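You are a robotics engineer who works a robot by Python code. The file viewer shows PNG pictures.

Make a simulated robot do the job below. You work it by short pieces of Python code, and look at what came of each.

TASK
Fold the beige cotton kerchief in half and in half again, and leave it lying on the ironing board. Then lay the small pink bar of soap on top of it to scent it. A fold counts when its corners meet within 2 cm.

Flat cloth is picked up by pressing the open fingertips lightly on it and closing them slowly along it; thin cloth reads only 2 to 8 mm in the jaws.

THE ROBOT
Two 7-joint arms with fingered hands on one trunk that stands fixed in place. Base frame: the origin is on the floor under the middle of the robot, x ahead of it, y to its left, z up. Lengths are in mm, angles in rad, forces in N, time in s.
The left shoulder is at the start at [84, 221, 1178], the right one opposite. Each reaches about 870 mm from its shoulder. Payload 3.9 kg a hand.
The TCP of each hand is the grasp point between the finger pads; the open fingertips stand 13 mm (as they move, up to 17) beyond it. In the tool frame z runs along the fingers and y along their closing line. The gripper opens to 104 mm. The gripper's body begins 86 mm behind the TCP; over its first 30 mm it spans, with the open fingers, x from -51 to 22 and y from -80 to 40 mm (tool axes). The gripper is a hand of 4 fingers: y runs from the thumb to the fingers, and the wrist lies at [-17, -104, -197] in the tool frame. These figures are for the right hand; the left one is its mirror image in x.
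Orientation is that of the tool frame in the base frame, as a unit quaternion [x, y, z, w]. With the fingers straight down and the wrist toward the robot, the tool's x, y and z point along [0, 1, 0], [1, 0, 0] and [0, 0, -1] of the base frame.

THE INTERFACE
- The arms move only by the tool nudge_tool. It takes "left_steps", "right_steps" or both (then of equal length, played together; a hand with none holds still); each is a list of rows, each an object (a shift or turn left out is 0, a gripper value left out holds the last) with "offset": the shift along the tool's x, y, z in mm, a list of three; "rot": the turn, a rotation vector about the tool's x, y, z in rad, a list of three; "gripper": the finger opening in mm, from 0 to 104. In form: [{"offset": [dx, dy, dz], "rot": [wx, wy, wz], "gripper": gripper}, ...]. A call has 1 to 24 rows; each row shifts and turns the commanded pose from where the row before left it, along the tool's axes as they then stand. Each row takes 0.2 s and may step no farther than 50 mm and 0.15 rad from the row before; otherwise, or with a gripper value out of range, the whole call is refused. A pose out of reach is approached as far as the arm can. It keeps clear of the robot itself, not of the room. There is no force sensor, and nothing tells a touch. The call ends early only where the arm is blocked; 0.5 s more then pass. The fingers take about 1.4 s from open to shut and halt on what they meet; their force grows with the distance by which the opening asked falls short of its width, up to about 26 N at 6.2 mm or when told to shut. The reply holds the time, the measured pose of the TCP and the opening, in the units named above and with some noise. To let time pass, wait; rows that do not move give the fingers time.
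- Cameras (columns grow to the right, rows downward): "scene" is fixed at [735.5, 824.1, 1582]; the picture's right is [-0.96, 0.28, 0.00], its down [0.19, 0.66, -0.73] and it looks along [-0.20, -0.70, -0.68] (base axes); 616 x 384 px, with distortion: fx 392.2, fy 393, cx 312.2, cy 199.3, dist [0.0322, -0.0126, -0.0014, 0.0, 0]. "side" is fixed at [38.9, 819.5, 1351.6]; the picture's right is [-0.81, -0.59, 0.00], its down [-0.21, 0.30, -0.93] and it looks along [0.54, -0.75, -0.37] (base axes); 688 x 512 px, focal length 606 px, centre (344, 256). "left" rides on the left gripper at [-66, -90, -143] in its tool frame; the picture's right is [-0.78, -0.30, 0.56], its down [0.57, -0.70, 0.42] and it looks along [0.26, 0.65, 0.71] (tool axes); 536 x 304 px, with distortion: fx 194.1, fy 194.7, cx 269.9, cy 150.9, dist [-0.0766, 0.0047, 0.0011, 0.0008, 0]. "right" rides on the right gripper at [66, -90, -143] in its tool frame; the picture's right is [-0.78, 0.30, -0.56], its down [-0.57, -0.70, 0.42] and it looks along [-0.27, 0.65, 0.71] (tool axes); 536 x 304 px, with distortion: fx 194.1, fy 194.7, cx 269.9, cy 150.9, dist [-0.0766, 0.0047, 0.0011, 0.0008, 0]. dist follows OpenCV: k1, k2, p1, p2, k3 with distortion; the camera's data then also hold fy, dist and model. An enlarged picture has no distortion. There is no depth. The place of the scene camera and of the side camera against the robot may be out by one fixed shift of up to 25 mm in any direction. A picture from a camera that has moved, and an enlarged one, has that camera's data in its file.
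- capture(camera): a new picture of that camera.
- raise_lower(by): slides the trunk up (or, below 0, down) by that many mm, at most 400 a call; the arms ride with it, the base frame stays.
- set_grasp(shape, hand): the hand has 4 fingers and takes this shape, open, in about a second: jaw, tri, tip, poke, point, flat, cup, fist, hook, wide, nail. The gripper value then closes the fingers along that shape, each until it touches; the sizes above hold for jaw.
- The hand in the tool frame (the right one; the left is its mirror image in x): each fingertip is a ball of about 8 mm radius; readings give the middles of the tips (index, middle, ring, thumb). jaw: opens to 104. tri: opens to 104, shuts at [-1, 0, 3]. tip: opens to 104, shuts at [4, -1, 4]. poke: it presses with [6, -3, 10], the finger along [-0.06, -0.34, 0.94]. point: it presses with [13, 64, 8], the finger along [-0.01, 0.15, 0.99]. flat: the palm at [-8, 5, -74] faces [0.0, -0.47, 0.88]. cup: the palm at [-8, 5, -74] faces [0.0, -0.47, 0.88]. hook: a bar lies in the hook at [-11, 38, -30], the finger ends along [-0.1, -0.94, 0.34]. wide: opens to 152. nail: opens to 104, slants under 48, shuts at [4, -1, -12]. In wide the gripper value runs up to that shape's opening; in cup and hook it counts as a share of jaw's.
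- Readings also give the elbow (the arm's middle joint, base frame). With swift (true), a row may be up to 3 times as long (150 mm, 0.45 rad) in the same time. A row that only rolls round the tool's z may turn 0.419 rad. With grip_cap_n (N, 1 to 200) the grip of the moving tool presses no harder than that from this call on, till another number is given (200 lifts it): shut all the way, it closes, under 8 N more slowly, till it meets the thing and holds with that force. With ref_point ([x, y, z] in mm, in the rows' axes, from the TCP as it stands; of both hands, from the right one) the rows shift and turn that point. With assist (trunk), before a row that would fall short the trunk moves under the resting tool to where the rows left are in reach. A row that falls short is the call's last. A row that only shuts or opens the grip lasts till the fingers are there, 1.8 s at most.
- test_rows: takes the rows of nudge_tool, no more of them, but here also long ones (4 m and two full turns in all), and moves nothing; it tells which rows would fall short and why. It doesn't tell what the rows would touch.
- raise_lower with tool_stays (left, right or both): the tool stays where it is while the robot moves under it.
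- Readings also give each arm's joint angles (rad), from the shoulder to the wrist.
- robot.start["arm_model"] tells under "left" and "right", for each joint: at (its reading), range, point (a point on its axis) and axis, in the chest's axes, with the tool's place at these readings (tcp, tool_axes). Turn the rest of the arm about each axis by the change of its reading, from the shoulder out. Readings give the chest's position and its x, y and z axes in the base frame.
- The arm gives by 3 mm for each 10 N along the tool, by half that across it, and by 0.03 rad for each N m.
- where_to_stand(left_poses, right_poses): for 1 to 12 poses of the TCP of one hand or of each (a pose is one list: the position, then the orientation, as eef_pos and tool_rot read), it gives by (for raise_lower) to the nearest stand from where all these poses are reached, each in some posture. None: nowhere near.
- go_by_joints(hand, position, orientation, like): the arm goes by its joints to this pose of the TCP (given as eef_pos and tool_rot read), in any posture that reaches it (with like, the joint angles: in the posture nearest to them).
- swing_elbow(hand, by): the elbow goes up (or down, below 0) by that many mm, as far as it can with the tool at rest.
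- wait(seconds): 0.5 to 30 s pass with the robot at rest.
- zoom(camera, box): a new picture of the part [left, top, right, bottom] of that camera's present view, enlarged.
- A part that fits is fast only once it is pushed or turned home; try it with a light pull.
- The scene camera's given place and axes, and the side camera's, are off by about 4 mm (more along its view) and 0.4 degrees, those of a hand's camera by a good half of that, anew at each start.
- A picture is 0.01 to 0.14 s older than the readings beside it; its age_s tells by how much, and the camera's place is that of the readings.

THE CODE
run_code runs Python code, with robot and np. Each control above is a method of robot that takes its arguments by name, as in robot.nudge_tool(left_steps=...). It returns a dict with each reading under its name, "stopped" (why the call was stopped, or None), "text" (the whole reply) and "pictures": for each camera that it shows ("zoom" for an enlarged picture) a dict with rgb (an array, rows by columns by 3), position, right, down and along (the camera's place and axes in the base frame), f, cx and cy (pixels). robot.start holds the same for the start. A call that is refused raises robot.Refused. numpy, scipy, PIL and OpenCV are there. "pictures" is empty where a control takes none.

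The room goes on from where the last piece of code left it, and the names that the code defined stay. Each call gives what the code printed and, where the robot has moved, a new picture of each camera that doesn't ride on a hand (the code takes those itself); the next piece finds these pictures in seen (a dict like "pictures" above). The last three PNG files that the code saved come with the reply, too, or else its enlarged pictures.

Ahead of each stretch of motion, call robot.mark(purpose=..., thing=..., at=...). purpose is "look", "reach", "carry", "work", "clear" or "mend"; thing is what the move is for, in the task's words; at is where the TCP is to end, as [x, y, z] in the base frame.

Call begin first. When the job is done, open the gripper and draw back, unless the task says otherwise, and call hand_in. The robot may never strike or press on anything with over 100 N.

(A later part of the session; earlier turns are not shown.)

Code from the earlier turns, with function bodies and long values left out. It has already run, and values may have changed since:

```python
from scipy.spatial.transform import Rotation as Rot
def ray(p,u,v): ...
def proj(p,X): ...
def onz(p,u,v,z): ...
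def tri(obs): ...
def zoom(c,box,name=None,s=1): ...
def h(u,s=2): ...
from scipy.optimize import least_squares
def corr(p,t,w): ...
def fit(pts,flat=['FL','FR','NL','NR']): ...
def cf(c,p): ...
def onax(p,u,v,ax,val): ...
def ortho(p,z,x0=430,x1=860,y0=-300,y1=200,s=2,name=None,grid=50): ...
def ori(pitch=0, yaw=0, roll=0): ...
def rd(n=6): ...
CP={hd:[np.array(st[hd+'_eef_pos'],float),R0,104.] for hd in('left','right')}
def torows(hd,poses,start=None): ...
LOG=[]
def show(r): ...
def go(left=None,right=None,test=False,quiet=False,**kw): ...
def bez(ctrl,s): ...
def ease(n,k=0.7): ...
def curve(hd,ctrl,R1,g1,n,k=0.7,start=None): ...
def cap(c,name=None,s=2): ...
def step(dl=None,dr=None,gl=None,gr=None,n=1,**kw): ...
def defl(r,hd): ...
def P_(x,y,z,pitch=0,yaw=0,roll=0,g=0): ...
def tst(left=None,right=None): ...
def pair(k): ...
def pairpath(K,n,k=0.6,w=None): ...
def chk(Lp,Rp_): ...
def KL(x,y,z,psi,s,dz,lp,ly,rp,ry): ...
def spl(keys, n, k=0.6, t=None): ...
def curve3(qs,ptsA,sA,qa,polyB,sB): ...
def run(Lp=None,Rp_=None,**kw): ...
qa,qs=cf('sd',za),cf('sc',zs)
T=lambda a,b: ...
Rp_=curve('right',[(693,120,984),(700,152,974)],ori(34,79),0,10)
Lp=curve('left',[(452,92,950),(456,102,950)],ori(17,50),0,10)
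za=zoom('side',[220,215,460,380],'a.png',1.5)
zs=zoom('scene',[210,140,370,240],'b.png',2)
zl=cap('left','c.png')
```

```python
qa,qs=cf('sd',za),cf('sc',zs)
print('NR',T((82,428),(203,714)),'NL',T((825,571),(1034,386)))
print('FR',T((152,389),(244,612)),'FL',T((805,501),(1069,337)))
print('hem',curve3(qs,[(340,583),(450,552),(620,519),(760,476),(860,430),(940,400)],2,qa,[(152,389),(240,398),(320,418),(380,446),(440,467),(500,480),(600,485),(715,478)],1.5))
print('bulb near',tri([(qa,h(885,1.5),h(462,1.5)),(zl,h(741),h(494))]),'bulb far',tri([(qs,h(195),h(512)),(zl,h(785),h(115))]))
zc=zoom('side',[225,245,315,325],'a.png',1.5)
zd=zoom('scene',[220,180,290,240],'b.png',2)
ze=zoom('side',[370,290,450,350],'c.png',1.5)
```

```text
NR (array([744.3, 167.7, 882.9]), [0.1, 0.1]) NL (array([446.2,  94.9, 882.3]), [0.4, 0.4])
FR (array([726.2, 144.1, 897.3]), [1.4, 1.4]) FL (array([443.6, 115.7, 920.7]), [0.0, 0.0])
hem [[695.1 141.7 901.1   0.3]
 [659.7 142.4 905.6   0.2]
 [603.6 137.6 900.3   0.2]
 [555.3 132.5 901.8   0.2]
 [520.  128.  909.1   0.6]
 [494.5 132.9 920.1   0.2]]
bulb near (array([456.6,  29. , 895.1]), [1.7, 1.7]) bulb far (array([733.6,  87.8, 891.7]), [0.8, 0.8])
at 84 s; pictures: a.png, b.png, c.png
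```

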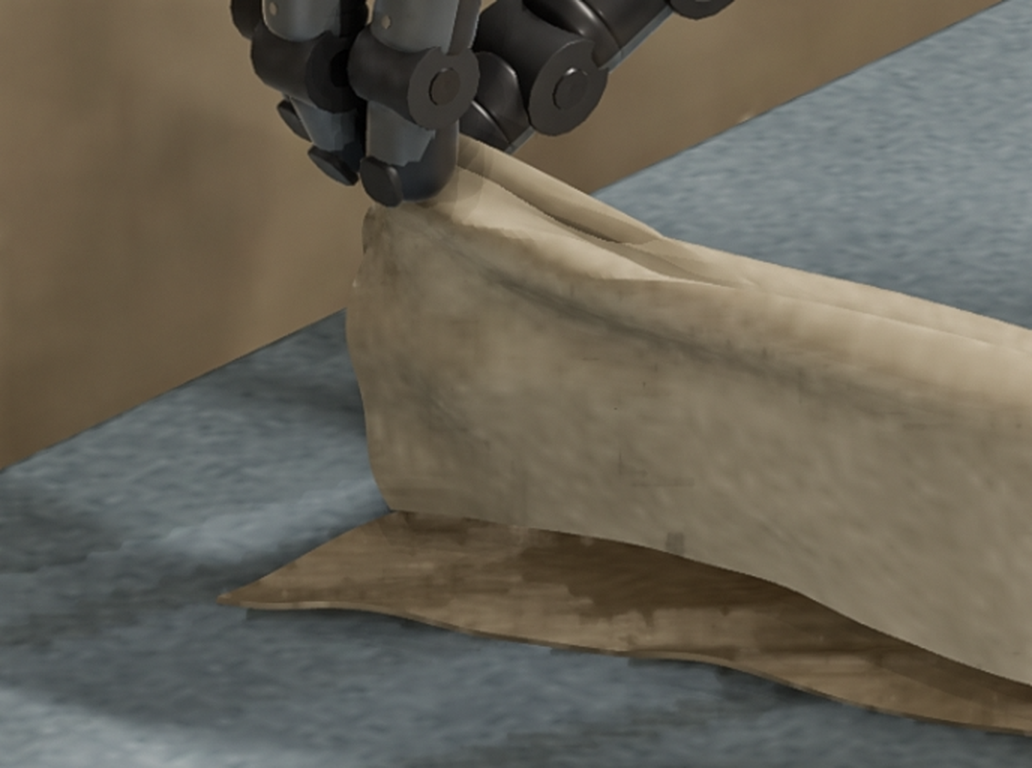

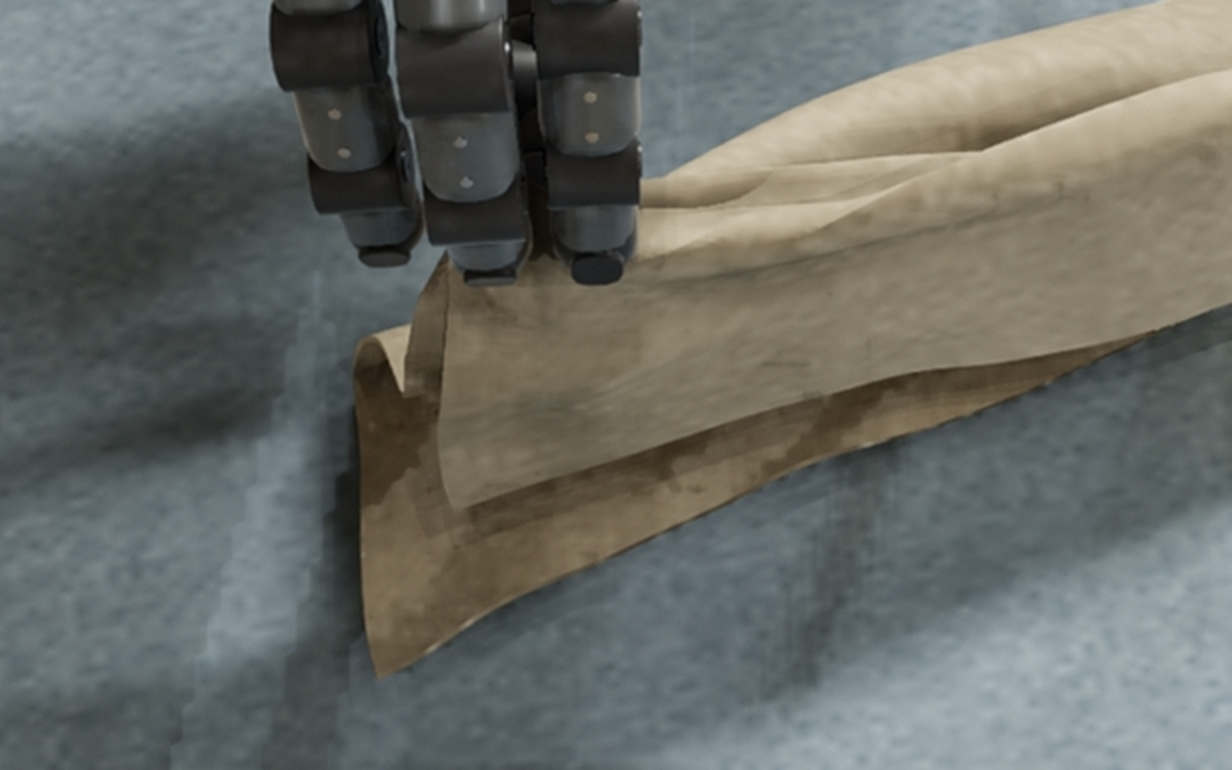

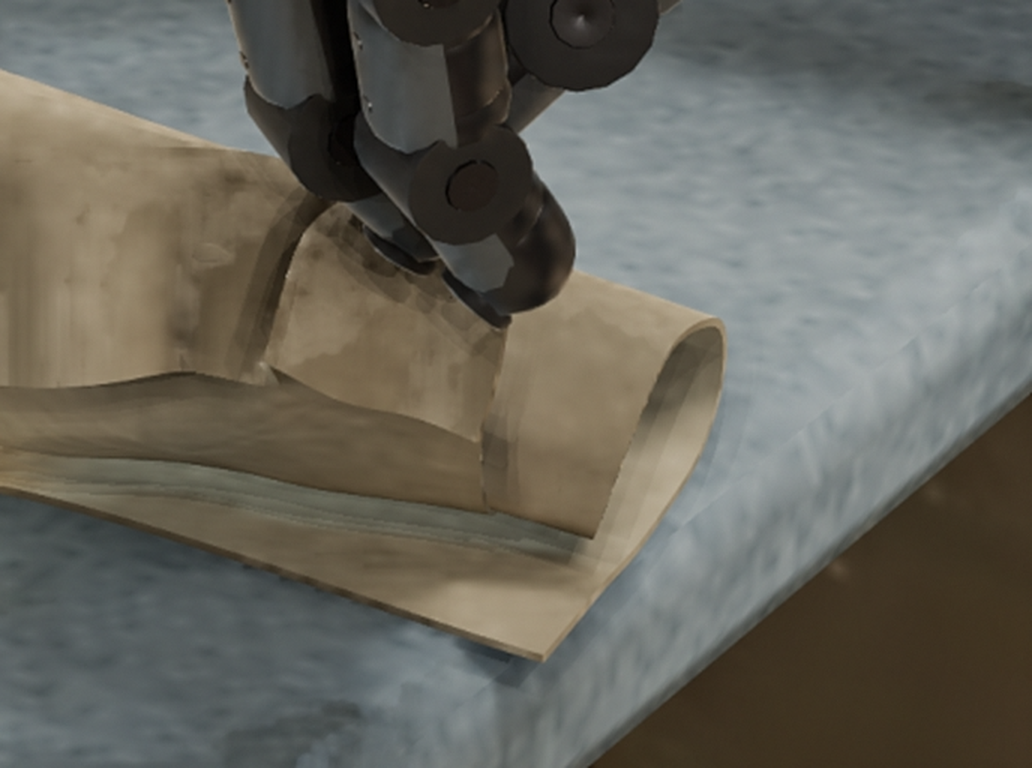

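```python
z1=zoom('left',[265,185,395,270],'a.png',2)
z2=cap('right','b.png')
z3=zoom('left',[290,25,420,130],'c.png',2)
qe=cf('sd',ze)
print('V',tri([(qe,h(595,1.5),h(538,1.5)),(zl,h(627),h(467))]),'edge',tri([(qe,h(490,1.5),h(510,1.5)),(zl,h(638),h(433))]),'NL?',tri([(qe,h(543,1.5),h(657,1.5)),(zl,h(627),h(467))]))
print(proj(zl,[446,95,882])*2)
```

```text
V (array([445.4,  82.8, 893.1]), [0.2, 0.2]) edge (array([461. ,  84.5, 893.7]), [1.7, 1.7]) NL? (array([446.8,  92. , 880.4]), [0.2, 0.2])
[[620.  464.2]]
at 89 s; pictures: a.png, b.png, c.png
```

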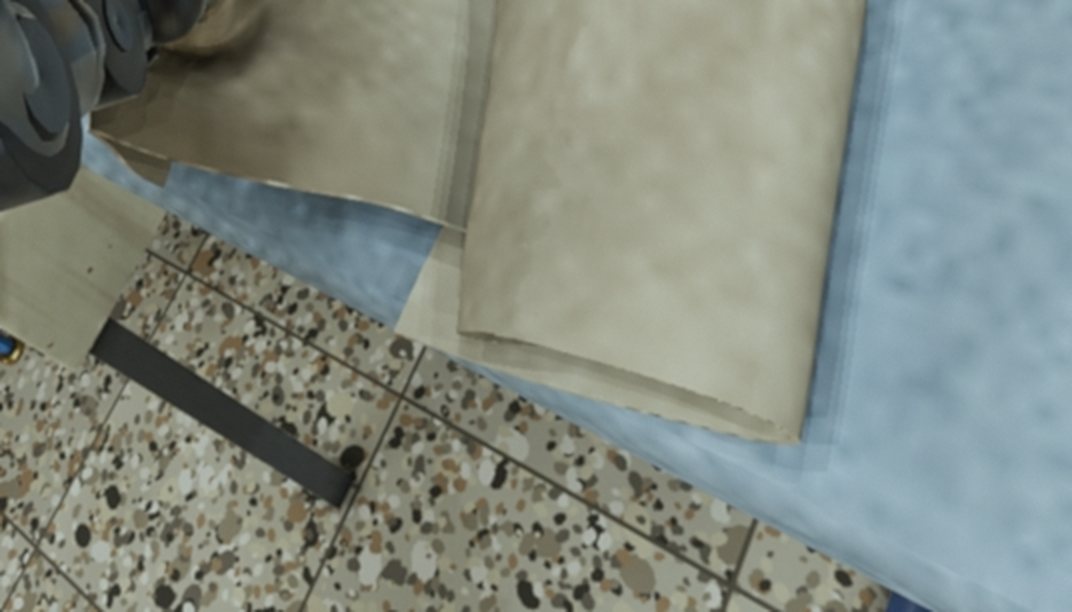

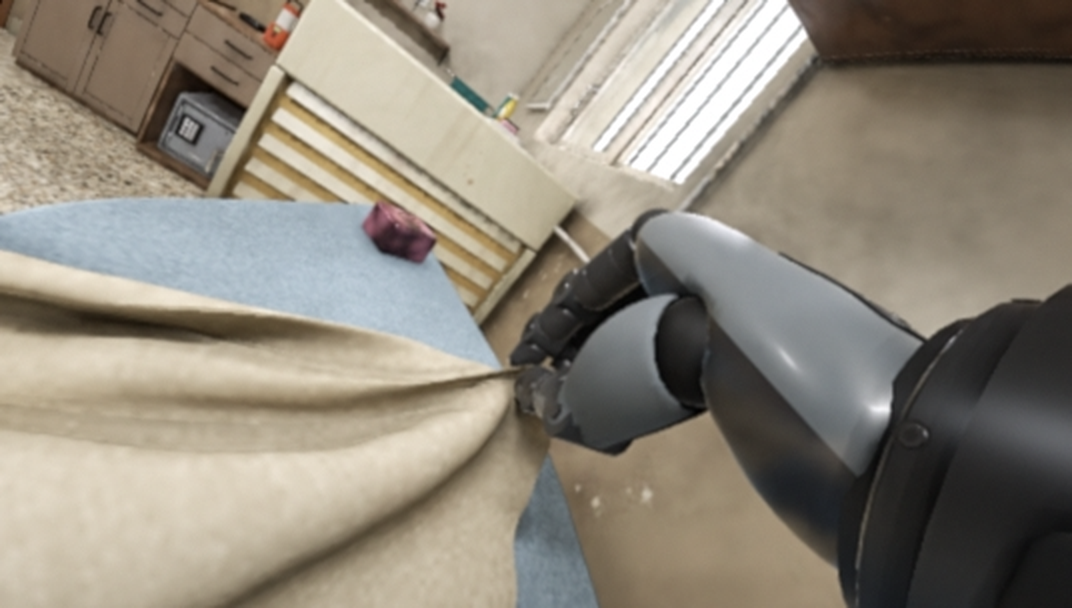

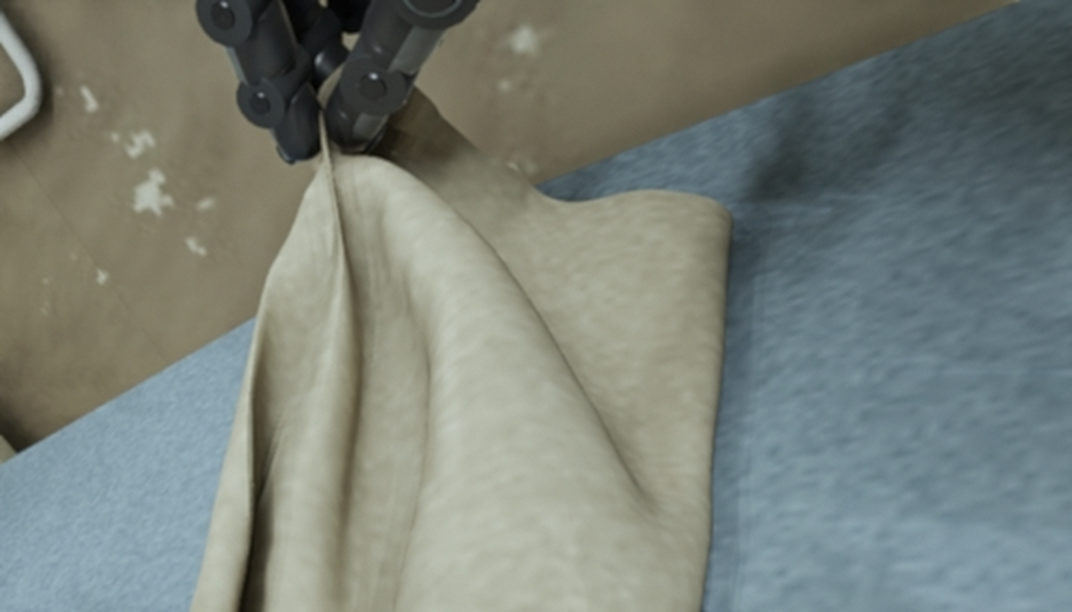

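```python
robot.mark(purpose='work',thing='fold the kerchief in half (lay the held corners on the lower ones)',at=[725,86,899])
t=[0,22,62,92,122]
Rp_=spl([(700,152,974,34,79,0,0),(709,164,964,36,78,0,0),(718,124,950,35,75,0,0),(723,103,925,33,73,0,0),(725,86,899,31,72,0,0)],16,t=t,k=0.4)
Lp=spl([(456,102,950,17,50,0,0),(466,110,944,17,50,0,0),(473,111,920,18,51,0,0),(473,103,903,18,53,0,0),(471,78,899,18,55,0,0)],16,t=t,k=0.4)
print([round(np.linalg.norm(a[0]-b[0])) for a,b in zip(Lp,Rp_)])
r=run(Lp,Rp_)
za=zoom('side',[220,215,460,380],'a.png',1.5)
zs=zoom('scene',[210,140,370,240],'b.png',2)
zl=cap('left','c.png')
```

```text
[250, 250, 250, 250, 249, 247, 246, 247, 248, 250, 251, 251, 252, 253, 253, 254]
left p [470.4  76.9 899.6] err [-0.6 -1.1  0.6] rot err mrad [-0.4 -0.1  1.9] gap 2.1 elbow [328.9, 143.7, 1350.6]
   tips [[-6.5, 5.3, 1.8], [11.1, 8.3, 2.7], [30.2, 4.5, 0.3], [-0.4, 5.0, -1.5]] tipz [899.5 899.6 900.7 902.6] j [2.22, 0.3, -2.23, 2.15, 1.55, -1.39, 3.0]
right p [725.9  86.5 899.4] err [0.9 0.5 0.4] rot err mrad [3.  3.2 0.3] gap 0.6 elbow [356.6, -220.2, 1065.2]
   tips [[8.1, 10.0, 4.3], [-10.3, 8.1, 4.4], [-29.7, 3.6, 0.2], [0.3, -2.0, 0.6]] tipz [900.9 899.8 901.  897.9] j [1.08, 0.23, -0.57, 0.79, 1.73, -0.88, -1.11]
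t 93.1 stopped None chest [0.8, 0.1, 1170.9]
at 94 s; pictures: scene, side, a.png, b.png, c.png
```

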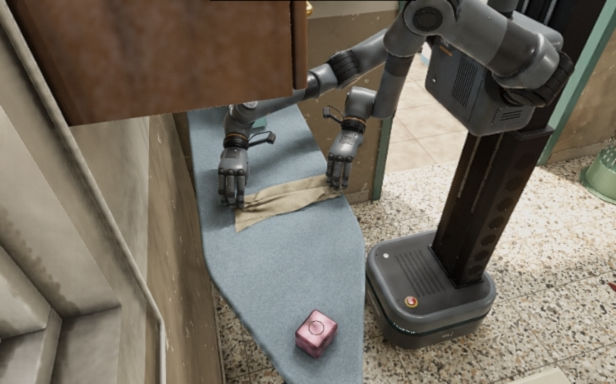

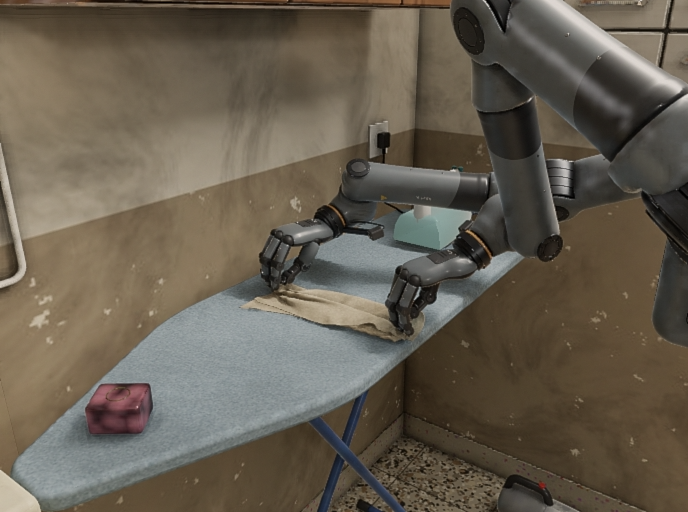

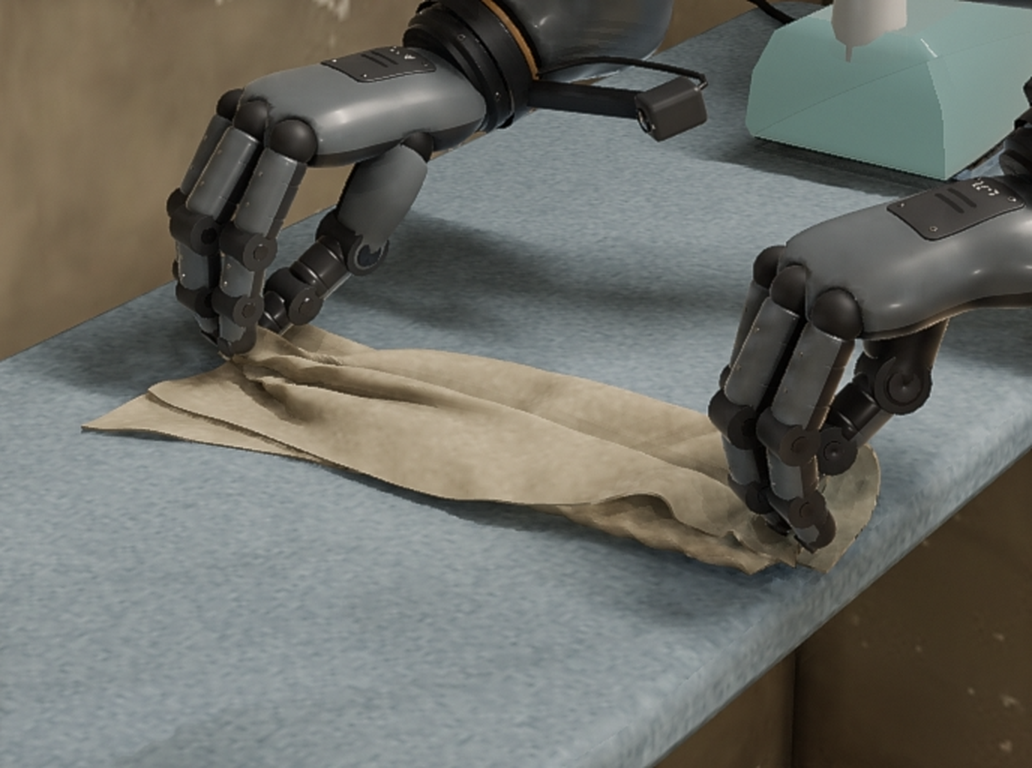

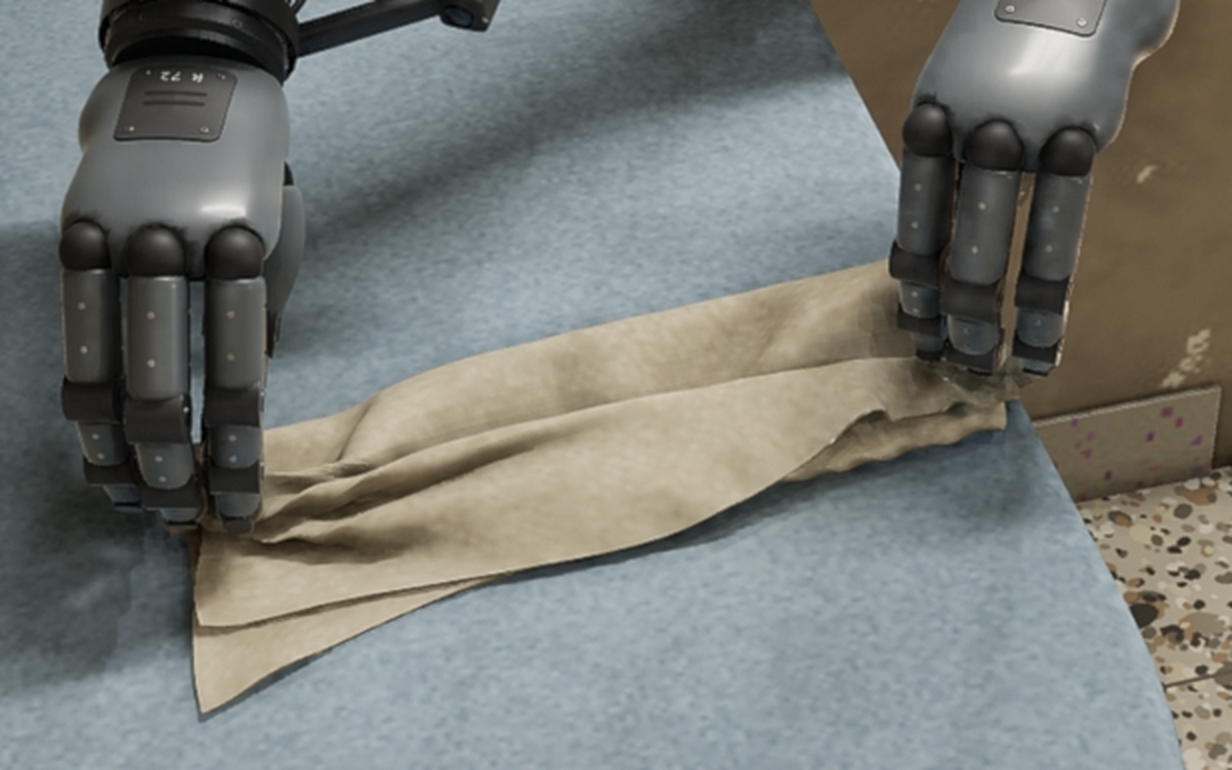

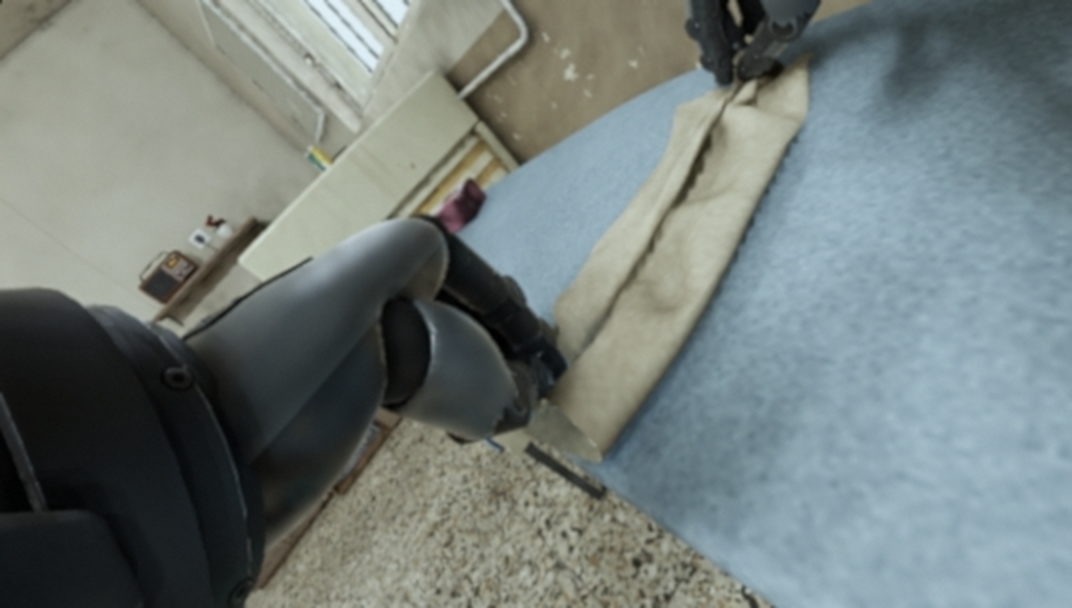

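```python
t=[0,90,220,370]
Lp=spl([(471,78,899,18,55,0,0),(463,45,985,16,56,0,0),(451,-35,1100,14,58,0,0),(441,-118,1178,14,58,0,0)],20,t=t)
Rp_=spl([(725,86,899,31,72,0,0),(709,52,965,28,73,0,0),(692,-32,1060,27,74,0,0),(682,-118,1128,27,74,0,0)],20,t=t)
print([round(np.linalg.norm(a[0]-b[0])) for a,b in zip(Lp,Rp_)])
robot.mark(purpose='mend',thing='lift the bunched kerchief to let it fall straight',at=[441,-118,1178])
r=run(Lp,Rp_)
za=zoom('side',[260,100,560,380],'a.png',1.5)
zs=zoom('scene',[190,50,390,220],'b.png',2)
```

```text
[253, 252, 251, 249, 248, 247, 246, 245, 245, 244, 244, 244, 245, 245, 245, 245, 245, 246, 246, 246]
left hand would fall short: row 19 (row 19: the arm would meet the robot's body; short by 4.0 mm and 0.0 rad; the last pose is in reach with the trunk moved by -50.0 mm; with assist the robot looks for a place from which the rows are in reach)
left fingertips at the last pose, as now bent (base frame): [[451.0, -117.0, 1179.0], [437.0, -105.0, 1178.0], [419.0, -98.0, 1181.0], [444.0, -115.0, 1182.0]]
right fingertips at the last pose, as now bent (base frame): [[678.0, -106.0, 1131.0], [695.0, -113.0, 1130.0], [712.0, -124.0, 1132.0], [682.0, -120.0, 1128.0]]
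Traceback (most recent call last):
  File "code50", line 7, in <module>
    r=run(Lp,Rp_)
  File "code39", line 10, in run
    if 'every row is in reach' not in t: print(t);raise RuntimeError('not moved')
                                                  ^^^^^^^^^^^^^^^^^^^^^^^^^^^^^^^
RuntimeError: not moved
at 94 s; pictures: scene, side
```

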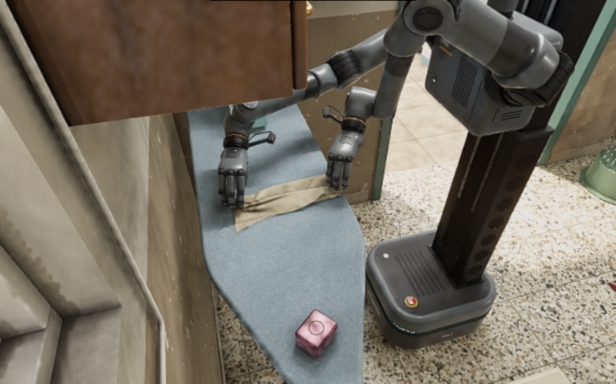

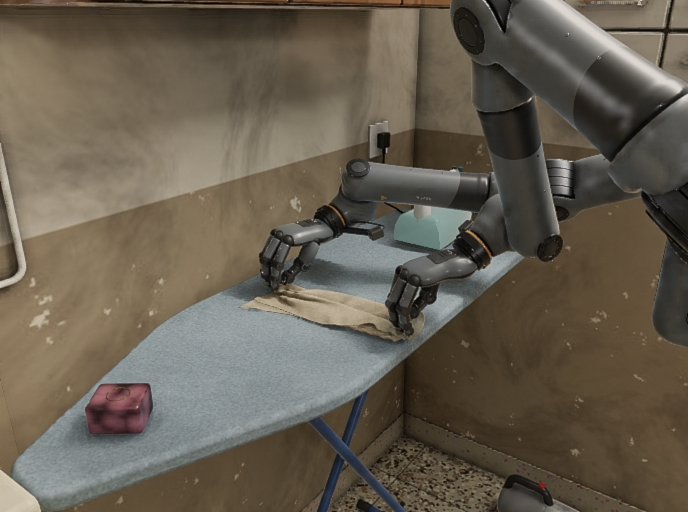

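```python
for yl,pl_,y0 in [(52,12,-100),(45,10,-100),(50,20,-100),(52,12,-80)]:
    print('--',yl,pl_,y0)
    Lp=[P_(463,45,985,16,54),P_(451,-28,1100,pl_,yl),P_(441,y0,1178,pl_,yl),P_(441,y0+20,1142,pl_,yl),P_(441,y0+140,1100,pl_,yl),P_(441,y0+230,992,10,46),P_(442,y0+305,925,10,38),P_(443,y0+285,897,10,38)]
    Rp_=[P_(709,52,965,28,73),P_(692,-25,1060,27,74),P_(682,y0,1128,27,74),P_(683,y0+20,1092,27,74),P_(683,y0+140,1050,27,74),P_(686,y0+230,985,30,74),P_(686,y0+295,962,33,72),P_(688,y0+225,899,33,72)]
    tst(Lp,Rp_)
```

```text
-- 52 12 -100
left hand would fall short: row 7, 8 (row 7: the arm would meet the robot's body; short by 93.0 mm and 0.122 rad; another posture of the arm reaches the last pose; with assist the robot looks for a place from which the rows are in reach)
-- 45 10 -100
left hand would fall short: row 7, 8 (row 7: the arm would meet the robot's body; short by 93.0 mm and 0.122 rad; another posture of the arm reaches the last pose; with assist the robot looks for a place from which the rows are in reach)
-- 50 20 -100
left hand would fall short: row 7, 8 (row 7: the arm would meet the robot's body; short by 93.0 mm and 0.122 rad; another posture of the arm reaches the last pose; with assist the robot looks for a place from which the rows are in reach)
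-- 52 12 -80
left hand would fall short: row 6, 7, 8 (row 6: joint 1, 4 at its end (1 is at the shoulder); short by 17.0 mm and 0.017 rad; another posture of the arm reaches the last pose; with assist the robot looks for a place from which the rows are in reach)
at 94 s; pictures: scene, side
```

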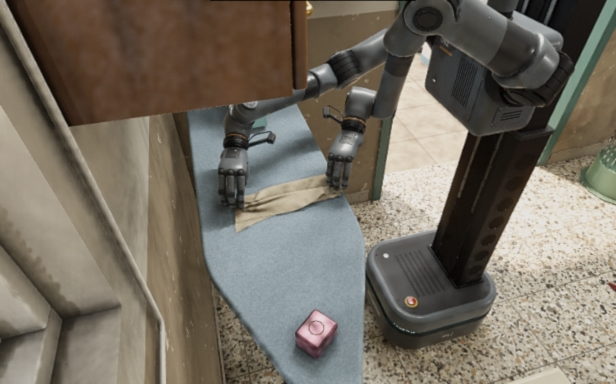

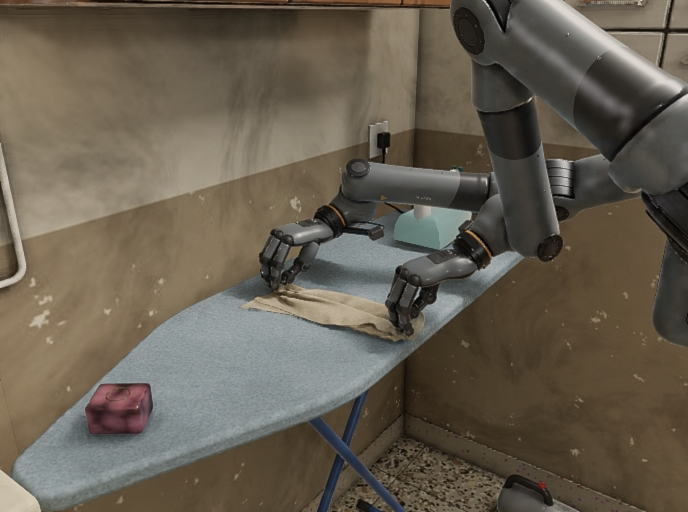

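```python
AM=robot.start['arm_model']
def fk(hd,q,chest=(0,0,1171.)):
    m=AM[hd];Rm=np.eye(3);t=np.zeros(3);pts_=[]
    for i in range(7):
        p=np.array(m['point'][i]);pts_.append(Rm@p+t+chest)
        a=np.array(m['axis'][i]);Ri=Rot.from_rotvec(a/np.linalg.norm(a)*(q[i]-m['at'][i])).as_matrix()
        t=t+Rm@(p-Ri@p);Rm=Rm@Ri
    return Rm@np.array(m['tcp'])+t+chest,Rot.from_matrix(Rm@np.array(m['tool_axes']).T),pts_
r=LOG[-1];ql=np.array(r['left_joint angles']);print(fk('left',ql)[0],r['left_eef_pos'],fk('left',ql)[2][3])
def ik(hd,p,Rr,q0,ez=None,chest=(0,0,1171.)):
    def f(q):
        a,b,c=fk(hd,q,chest);o=np.r_[a-p,(b*Rr.inv()).as_rotvec()*300,(q-q0)*0.05]
        return o if ez is None else np.r_[o,(c[3][2]-ez)*0.5]
    s=least_squares(f,q0);return s.x,np.linalg.norm(s.fun[:6])
def manifold(hd,pose,q0,zs=range(1350,950,-50)):
    q=np.array(q0,float)
    for ez in zs:
        q,e=ik(hd,pose[0],pose[1],q,ez);rg=np.array(AM[hd]['range']);mg=np.minimum(q-rg[:,0],rg[:,1]-q)
        print('  elbow',fk(hd,q)[2][3],'q',np.round(q,2).tolist(),'err %.1f'%e,'margin %.2f j%d'%(mg.min(),mg.argmin()+1))
manifold('left',CP['left'],ql)
print('end pose');manifold('left',P_(443,190,900,10,45),[1.5,1,-1,2,1,-1.5,2],zs=range(1300,950,-50))
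```

```text
[470.2  77.7 899.3] [470.4, 76.9, 899.6] [ 326.8  144.  1350.3]
  elbow [ 327.   144.4 1350. ] q [2.22, 0.3, -2.23, 2.15, 1.55, -1.39, 3.0] err 0.0 margin 0.01 j7
  elbow [ 361.   209.1 1300. ] q [1.97, 0.48, -2.07, 2.15, 1.36, -1.67, 2.97] err 0.0 margin 0.04 j7
  elbow [ 373.3  249.3 1250. ] q [1.76, 0.56, -1.93, 2.15, 1.22, -1.86, 2.91] err 0.0 margin 0.09 j7
  elbow [ 374.6  276.9 1200. ] q [1.56, 0.61, -1.79, 2.14, 1.07, -2.02, 2.84] err 0.0 margin -0.01 j6
  elbow [ 367.8  294.9 1150. ] q [1.37, 0.62, -1.66, 2.13, 0.92, -2.16, 2.75] err 0.0 margin -0.15 j6
  elbow [ 353.9  304.4 1100. ] q [1.19, 0.6, -1.53, 2.1, 0.72, -2.27, 2.62] err 0.0 margin -0.26 j6
  elbow [ 332.7  305.1 1050. ] q [1.01, 0.55, -1.41, 2.07, 0.48, -2.35, 2.44] err 0.0 margin -0.34 j6
  elbow [ 302.8  295.2 1000. ] q [0.82, 0.46, -1.27, 2.0, 0.18, -2.39, 2.2] err 0.0 margin -0.38 j6
end pose
  elbow [ 309.4  374.4 1300. ] q [1.89, 1.06, -2.28, 2.53, 0.82, -1.55, 2.75] err 0.0 margin -0.02 j4
  elbow [ 301.2  408.  1250. ] q [1.63, 1.15, -2.06, 2.53, 0.73, -1.7, 2.63] err 0.0 margin -0.01 j4
  elbow [ 288.7  429.8 1200. ] q [1.36, 1.19, -1.81, 2.52, 0.64, -1.82, 2.51] err 0.0 margin -0.01 j4
  elbow [ 272.8  441.8 1150. ] q [1.09, 1.17, -1.57, 2.5, 0.53, -1.92, 2.39] err 0.0 margin 0.01 j4
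  elbow [ 253.8  444.5 1100. ] q [0.85, 1.12, -1.35, 2.48, 0.4, -2.0, 2.24] err 0.0 margin 0.01 j6
  elbow [ 231.4  437.6 1050. ] q [0.63, 1.02, -1.16, 2.44, 0.25, -2.06, 2.08] err 0.0 margin -0.06 j6
  elbow [ 204.6  419.  1000. ] q [0.45, 0.88, -1.01, 2.4, 0.06, -2.1, 1.88] err 0.0 margin -0.09 j6
at 94 s; pictures: none, as the robot has not moved
```

```python
def best(hd,pose,cz,q0):
    rg=np.array(AM[hd]['range']);ch=(0,0,cz)
    def f(q):
        a,b,c=fk(hd,q,ch);mg=np.minimum(q-rg[:,0],rg[:,1]-q)
        return np.r_[a-pose[0],(b*pose[1].inv()).as_rotvec()*300,np.maximum(0,0.35-mg)*3,(c[3][2]-cz+60)*0.002]
    s=least_squares(f,q0);q=s.x;mg=np.minimum(q-rg[:,0],rg[:,1]-q)
    return 'err %.1f margin %.2f j%d elbow %s'%(np.linalg.norm(s.fun[:6]),mg.min(),mg.argmin()+1,fk(hd,q,ch)[2][3].round())
qr=np.array(r['right_joint angles'])
for cz in (1171,1260,1330):
    print('chest',cz)
    for nm,ps in [('now',CP['left']),('hang',P_(441,-130,1178,10,45)),('hang30',P_(441,-130,1178,10,30)),('end',P_(443,165,900,8,42)),('end30',P_(443,165,900,5,30))]:
        print('  L',nm,best('left',ps,cz,[1.7,.6,-1.7,2,1.1,-1.8,2.5]))
    for nm,ps in [('now',CP['right']),('hang',P_(682,-130,1128,27,74)),('over',P_(686,165,962,33,70)),('end',P_(688,100,899,33,70))]:
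        print('  R',nm,best('right',ps,cz,qr))
```

```text
chest 1171
  L now err 0.0 margin 0.05 j7 elbow [ 368.  228. 1279.]
  L hang err 0.0 margin 0.31 j6 elbow [ 225.  110. 1438.]
  L hang30 err 0.0 margin 0.32 j6 elbow [ 265.  158. 1426.]
  L end err 0.0 margin -0.00 j4 elbow [ 309.  402. 1240.]
  L end30 err 0.0 margin -0.02 j4 elbow [ 247.  457. 1125.]
  R now err 0.0 margin 0.50 j5 elbow [ 370. -230. 1111.]
  R hang err 0.0 margin 0.63 j6 elbow [ 331. -363. 1111.]
  R over err 0.0 margin 0.82 j2 elbow [ 369. -251. 1111.]
  R end err 0.0 margin 0.47 j5 elbow [ 363. -282. 1111.]
chest 1260
  L now err 0.0 margin 0.06 j7 elbow [ 380.  239. 1264.]
  L hang err 0.0 margin 0.33 j6 elbow [ 275.  107. 1486.]
  L hang30 err 0.0 margin 0.32 j6 elbow [ 308.  150. 1469.]
  L end err 0.0 margin 0.19 j4 elbow [ 320.  395. 1253.]
  L end30 err 0.0 margin 0.30 j4 elbow [  98.  364. 1007.]
  R now err 12.4 margin 0.32 j4 elbow [ 351. -166. 1158.]
  R hang err 0.0 margin 0.85 j5 elbow [ 310. -393. 1200.]
  R over err 0.0 margin 0.35 j5 elbow [ 369. -215. 1195.]
  R end err 0.0 margin 0.35 j5 elbow [ 355. -233. 1156.]
chest 1330
  L now err 0.0 margin 0.13 j6 elbow [ 362.  249. 1248.]
  L hang err 0.0 margin 0.33 j6 elbow [ 308.   99. 1512.]
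  L hang30 err 0.0 margin 0.32 j6 elbow [ 334.  139. 1494.]
  L end err 0.0 margin 0.36 j7 elbow [ 318.  383. 1270.]
  L end30 err 0.0 margin 0.34 j4 elbow [ 287.  417. 1263.]
  R now err 38.7 margin 0.32 j4 elbow [ 338. -166. 1202.]
  R hang err 0.0 margin 0.69 j5 elbow [ 307. -397. 1270.]
  R over err 0.0 margin 0.35 j4 elbow [ 345. -145. 1228.]
  R end err 10.9 margin 0.32 j4 elbow [ 331. -161. 1193.]
at 94 s; pictures: none, as the robot has not moved
```

```python
def sh(ps,dz): return [(p[0]+[0,0,dz],p[1],p[2]) for p in ps]
for up,yl,y0,ye in [(80,48,-125,38),(100,48,-125,38),(100,42,-135,30),(100,40,-125,20)]:
    print('--',up,yl,y0,ye)
    Lp=[P_(451,-10,1100,12,yl+3),P_(441,y0,1178,10,yl),P_(441,y0+20,1142,10,yl),P_(441,y0+140,1100,10,yl),P_(441,y0+230,992,8,(yl+ye)/2),P_(442,y0+305,925,8,ye),P_(443,y0+285,897,8,ye)]
    Rp_=[P_(692,-10,1060,27,74),P_(682,y0,1128,27,74),P_(683,y0+20,1092,27,74),P_(683,y0+140,1050,27,74),P_(686,y0+230,985,30,72),P_(686,y0+295,962,33,70),P_(688,y0+225,899,33,70)]
    tst(sh(Lp,-up),sh(Rp_,-up))
```

```text
-- 80 48 -125 38
every row is in reach
-- 100 48 -125 38
every row is in reach
-- 100 42 -135 30
every row is in reach
-- 100 40 -125 20
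every row is in reach
at 94 s; pictures: scene, side
```

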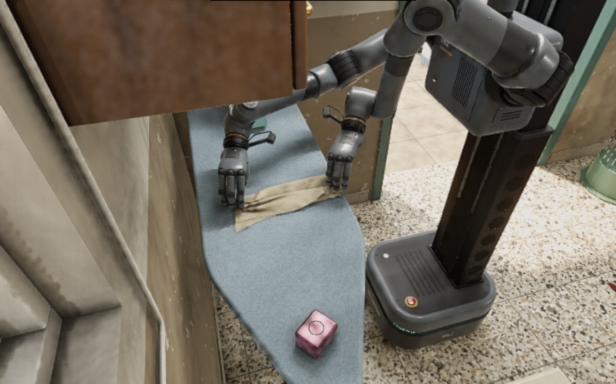

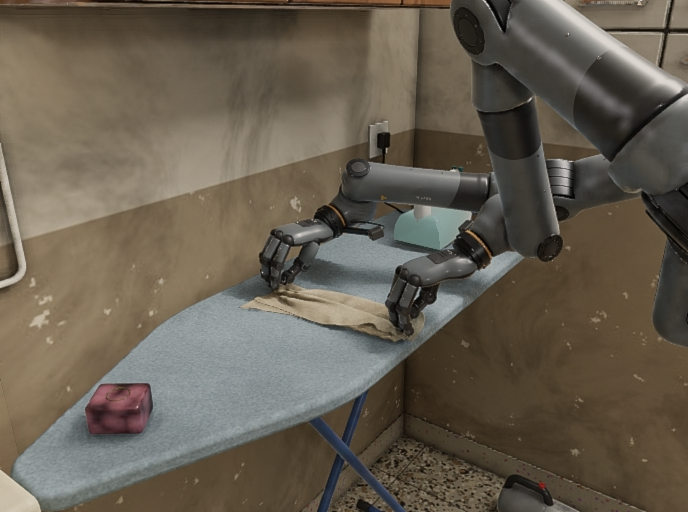

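```python
robot.mark(purpose='mend',thing='lift the bunched kerchief to let it fall straight',at=[441,-125,1178])
r=robot.raise_lower(by=85);LOG.append(r)
for hd in CP: CP[hd][0]=CP[hd][0]+[0,0,85]
show(r)
t=[0,140,290]
Lp=spl([(471,78,984,18,55,0,0),(453,-10,1095,12,51,0,0),(441,-125,1178,10,48,0,0)],16,t=t)
Rp_=spl([(725,86,984,31,72,0,0),(696,-7,1062,28,74,0,0),(682,-125,1128,27,74,0,0)],16,t=t)
print([round(np.linalg.norm(a[0]-b[0])) for a,b in zip(Lp,Rp_)])
r=run(Lp,Rp_)
za=zoom('side',[260,100,560,380],'a.png',1.5)
zs=zoom('scene',[190,50,390,220],'b.png',2)
```

```text
left p [471.6  77.2 983.5] err [ 0.6 -0.8 -0.5] rot err mrad [-2.   2.5  2.7] gap 2.1 elbow [326.9, 145.6, 1435.0]
   tips [[-6.5, 5.3, 1.8], [11.1, 8.3, 2.7], [30.2, 4.5, 0.3], [-0.4, 5.0, -1.5]] tipz [983.4 983.5 984.6 986.5] j [2.22, 0.3, -2.23, 2.14, 1.55, -1.39, 3.0]
right p [726.5  84.8 985.9] err [ 1.5 -1.2  1.9] rot err mrad [3.  3.2 0.3] gap 0.6 elbow [354.7, -218.1, 1146.4]
   tips [[8.1, 10.0, 4.3], [-10.3, 8.1, 4.4], [-29.7, 3.6, 0.2], [0.3, -2.0, 0.6]] tipz [987.4 986.3 987.5 984.4] j [1.08, 0.23, -0.57, 0.78, 1.74, -0.88, -1.12]
t 95.4 stopped None chest [0.3, -0.7, 1256.4]
[253, 252, 250, 249, 247, 246, 246, 245, 245, 245, 245, 245, 245, 246, 246, 246]
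left p [ 442.  -124.6 1178.2] err [1.  0.4 0.2] rot err mrad [-0.8  0.4  4.4] gap 2.1 elbow [273.1, 105.8, 1485.8]
   tips [[-6.5, 5.3, 1.8], [11.1, 8.3, 2.7], [30.2, 4.5, 0.3], [-0.4, 5.0, -1.5]] tipz [1177.3 1177.  1178.7 1180.5] j [2.43, 0.25, -1.7, 1.71, 1.92, -1.71, 2.55]
right p [ 683.  -126.2 1130.3] err [ 1.  -1.2  2.3] rot err mrad [-2.1  1.6 -1.1] gap 0.6 elbow [314.7, -376.9, 1176.9]
   tips [[8.1, 10.0, 4.3], [-10.3, 8.1, 4.4], [-29.7, 3.6, 0.2], [0.3, -2.0, 0.6]] tipz [1131.  1130.  1131.7 1128.9] j [0.93, 0.78, -0.39, 1.34, 1.85, -1.22, -0.84]
t 99.2 stopped None chest [-0.2, -0.7, 1256.9]
at 100 s; pictures: scene, side, a.png, b.png
```

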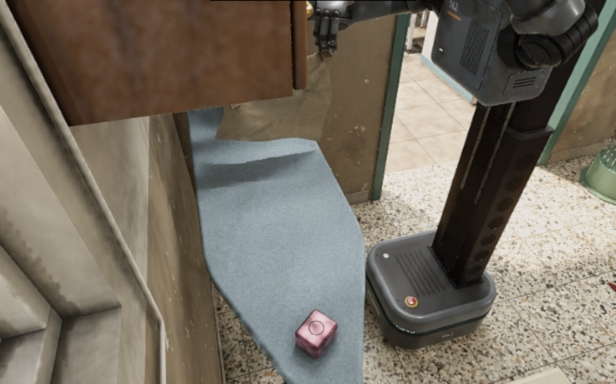

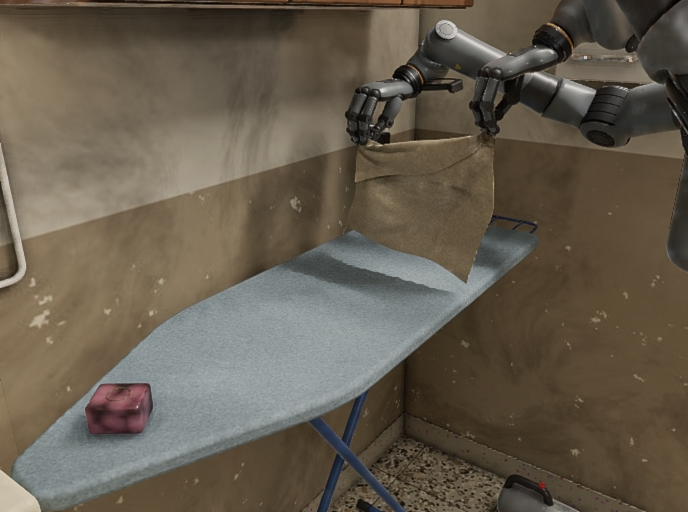

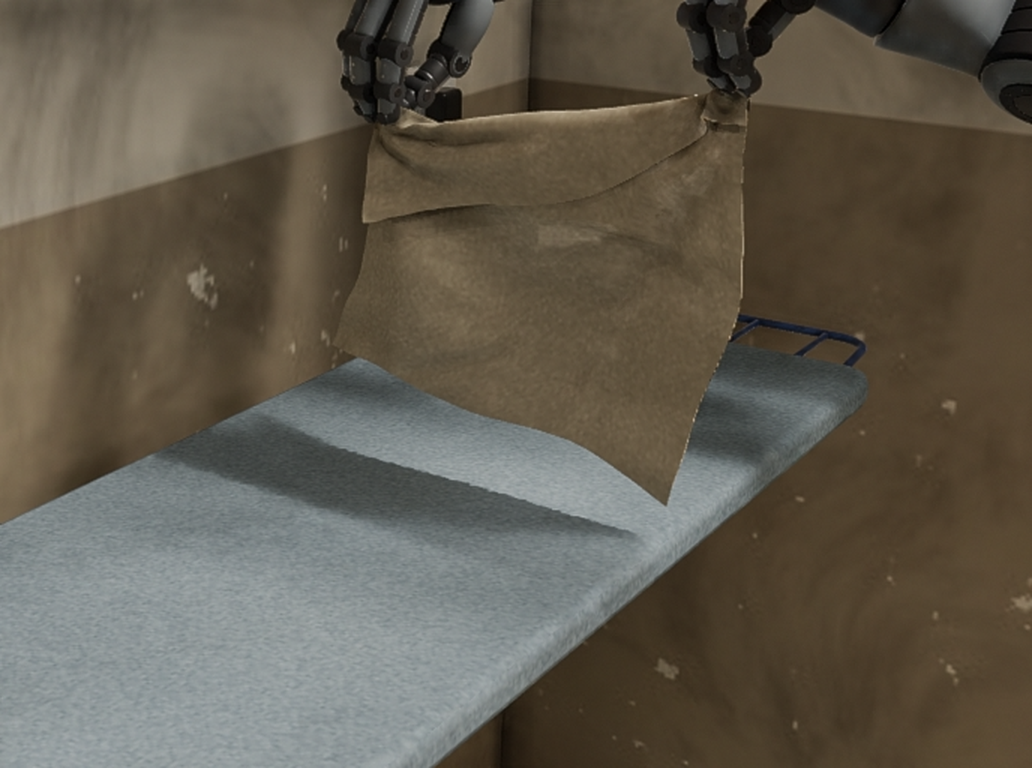

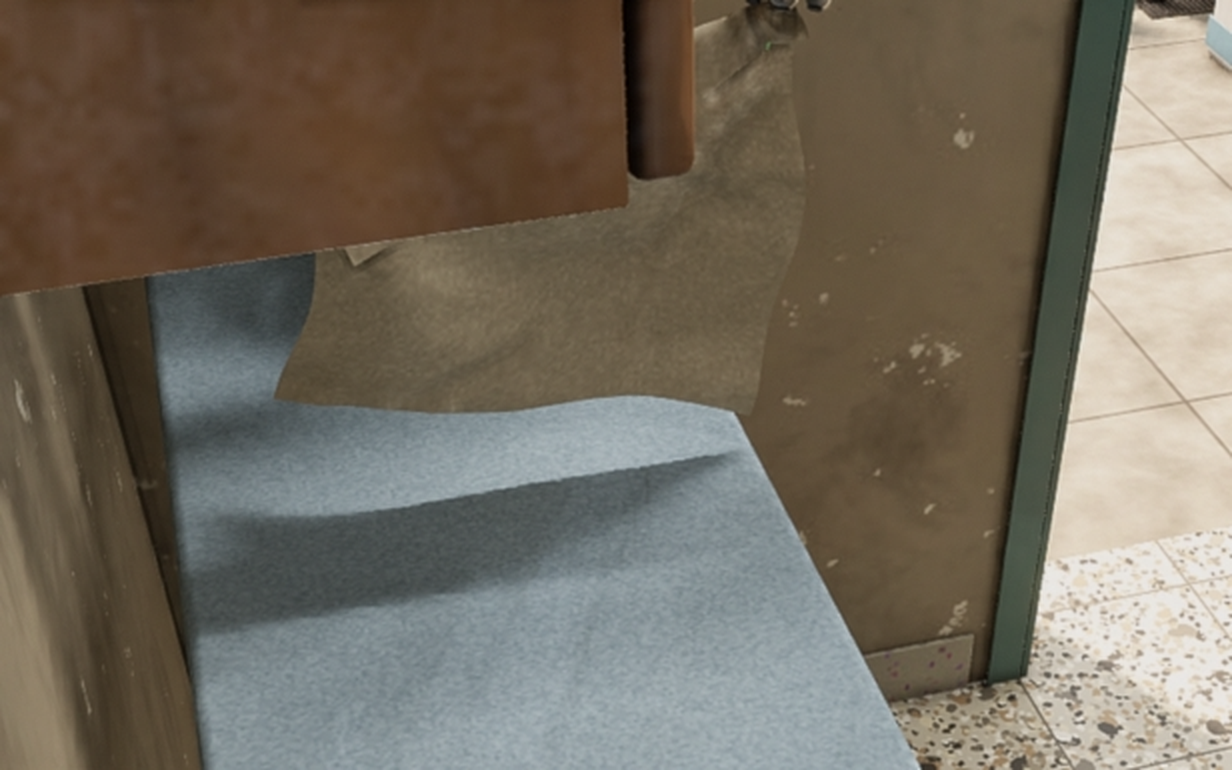

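```python
qa,qs=cf('sd',za),cf('sc',zs)
print('NR',T((335,345),(274,398)),'NL',T((666,504),(755,414)),'FR',T((364,222),(354,266)),'FL',T((746,131),(808,37)))
```

```text
NR (array([ 751. , -150.7,  943.6]), [1.1, 1.1]) NL (array([ 452.1, -101.8,  906.7]), [0.6, 0.6]) FR (array([ 692.3, -102. , 1056.2]), [1.1, 1.1]) FL (array([ 422.8, -108.2, 1151.9]), [1.2, 1.2])
at 100 s; pictures: none, as the robot has not moved
```

```python
t=[0,50,125,205,320,410]
Lp=spl([(441,-125,1178,10,48,0,0),(440,-118,1154,10,48,0,0),(440,-48,1134,10,48,0,0),(440,25,1098,10,47,0,0),(441,108,1005,9,43,0,0),(442,166,938,8,39,0,0)],22,t=t)
Rp_=spl([(682,-125,1128,27,74,0,0),(675,-108,1078,28,74,0,0),(675,-40,1058,29,74,0,0),(676,15,1030,31,74,0,0),(676,58,992,35,73,0,0),(667,80,972,38,72,0,0)],22,t=t)
print([round(np.linalg.norm(a[0]-b[0])) for a,b in zip(Lp,Rp_)])
robot.mark(purpose='mend',thing='lay the kerchief out with one side over the board edge',at=[442,168,898])
r=run(Lp,Rp_)
za=zoom('side',[250,200,530,400],'a.png',1.5)
zs=zoom('scene',[200,110,400,240],'b.png',2)
zl=cap('left','c.png')
```

```text
[246, 246, 247, 247, 248, 248, 247, 247, 247, 247, 246, 244, 242, 241, 240, 241, 241, 241, 242, 242, 243, 243]
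left p [441.  166.8 939. ] err [-1.   0.8  1. ] rot err mrad [ 1.5 -1.   5.9] gap 2.1 elbow [336.2, 355.6, 1354.7]
   tips [[-6.5, 5.3, 1.8], [11.1, 8.3, 2.7], [30.2, 4.5, 0.3], [-0.4, 5.0, -1.5]] tipz [938.  937.5 939.4 941.2] j [1.77, 0.94, -2.3, 2.45, 0.7, -1.5, 2.77]
right p [668.6  78.5 972.4] err [ 1.6 -1.5  0.4] rot err mrad [ 1.4  4.2 -0.7] gap 0.6 elbow [304.7, -278.3, 1084.8]
   tips [[8.1, 10.0, 4.3], [-10.3, 8.1, 4.4], [-29.7, 3.6, 0.2], [0.3, -2.0, 0.6]] tipz [975.2 973.9 974.3 970.7] j [0.78, 0.36, -0.58, 1.25, 1.72, -0.76, -1.03]
t 104.7 stopped None chest [0.7, 0.5, 1257.4]
at 105 s; pictures: scene, side, a.png, b.png, c.png
```

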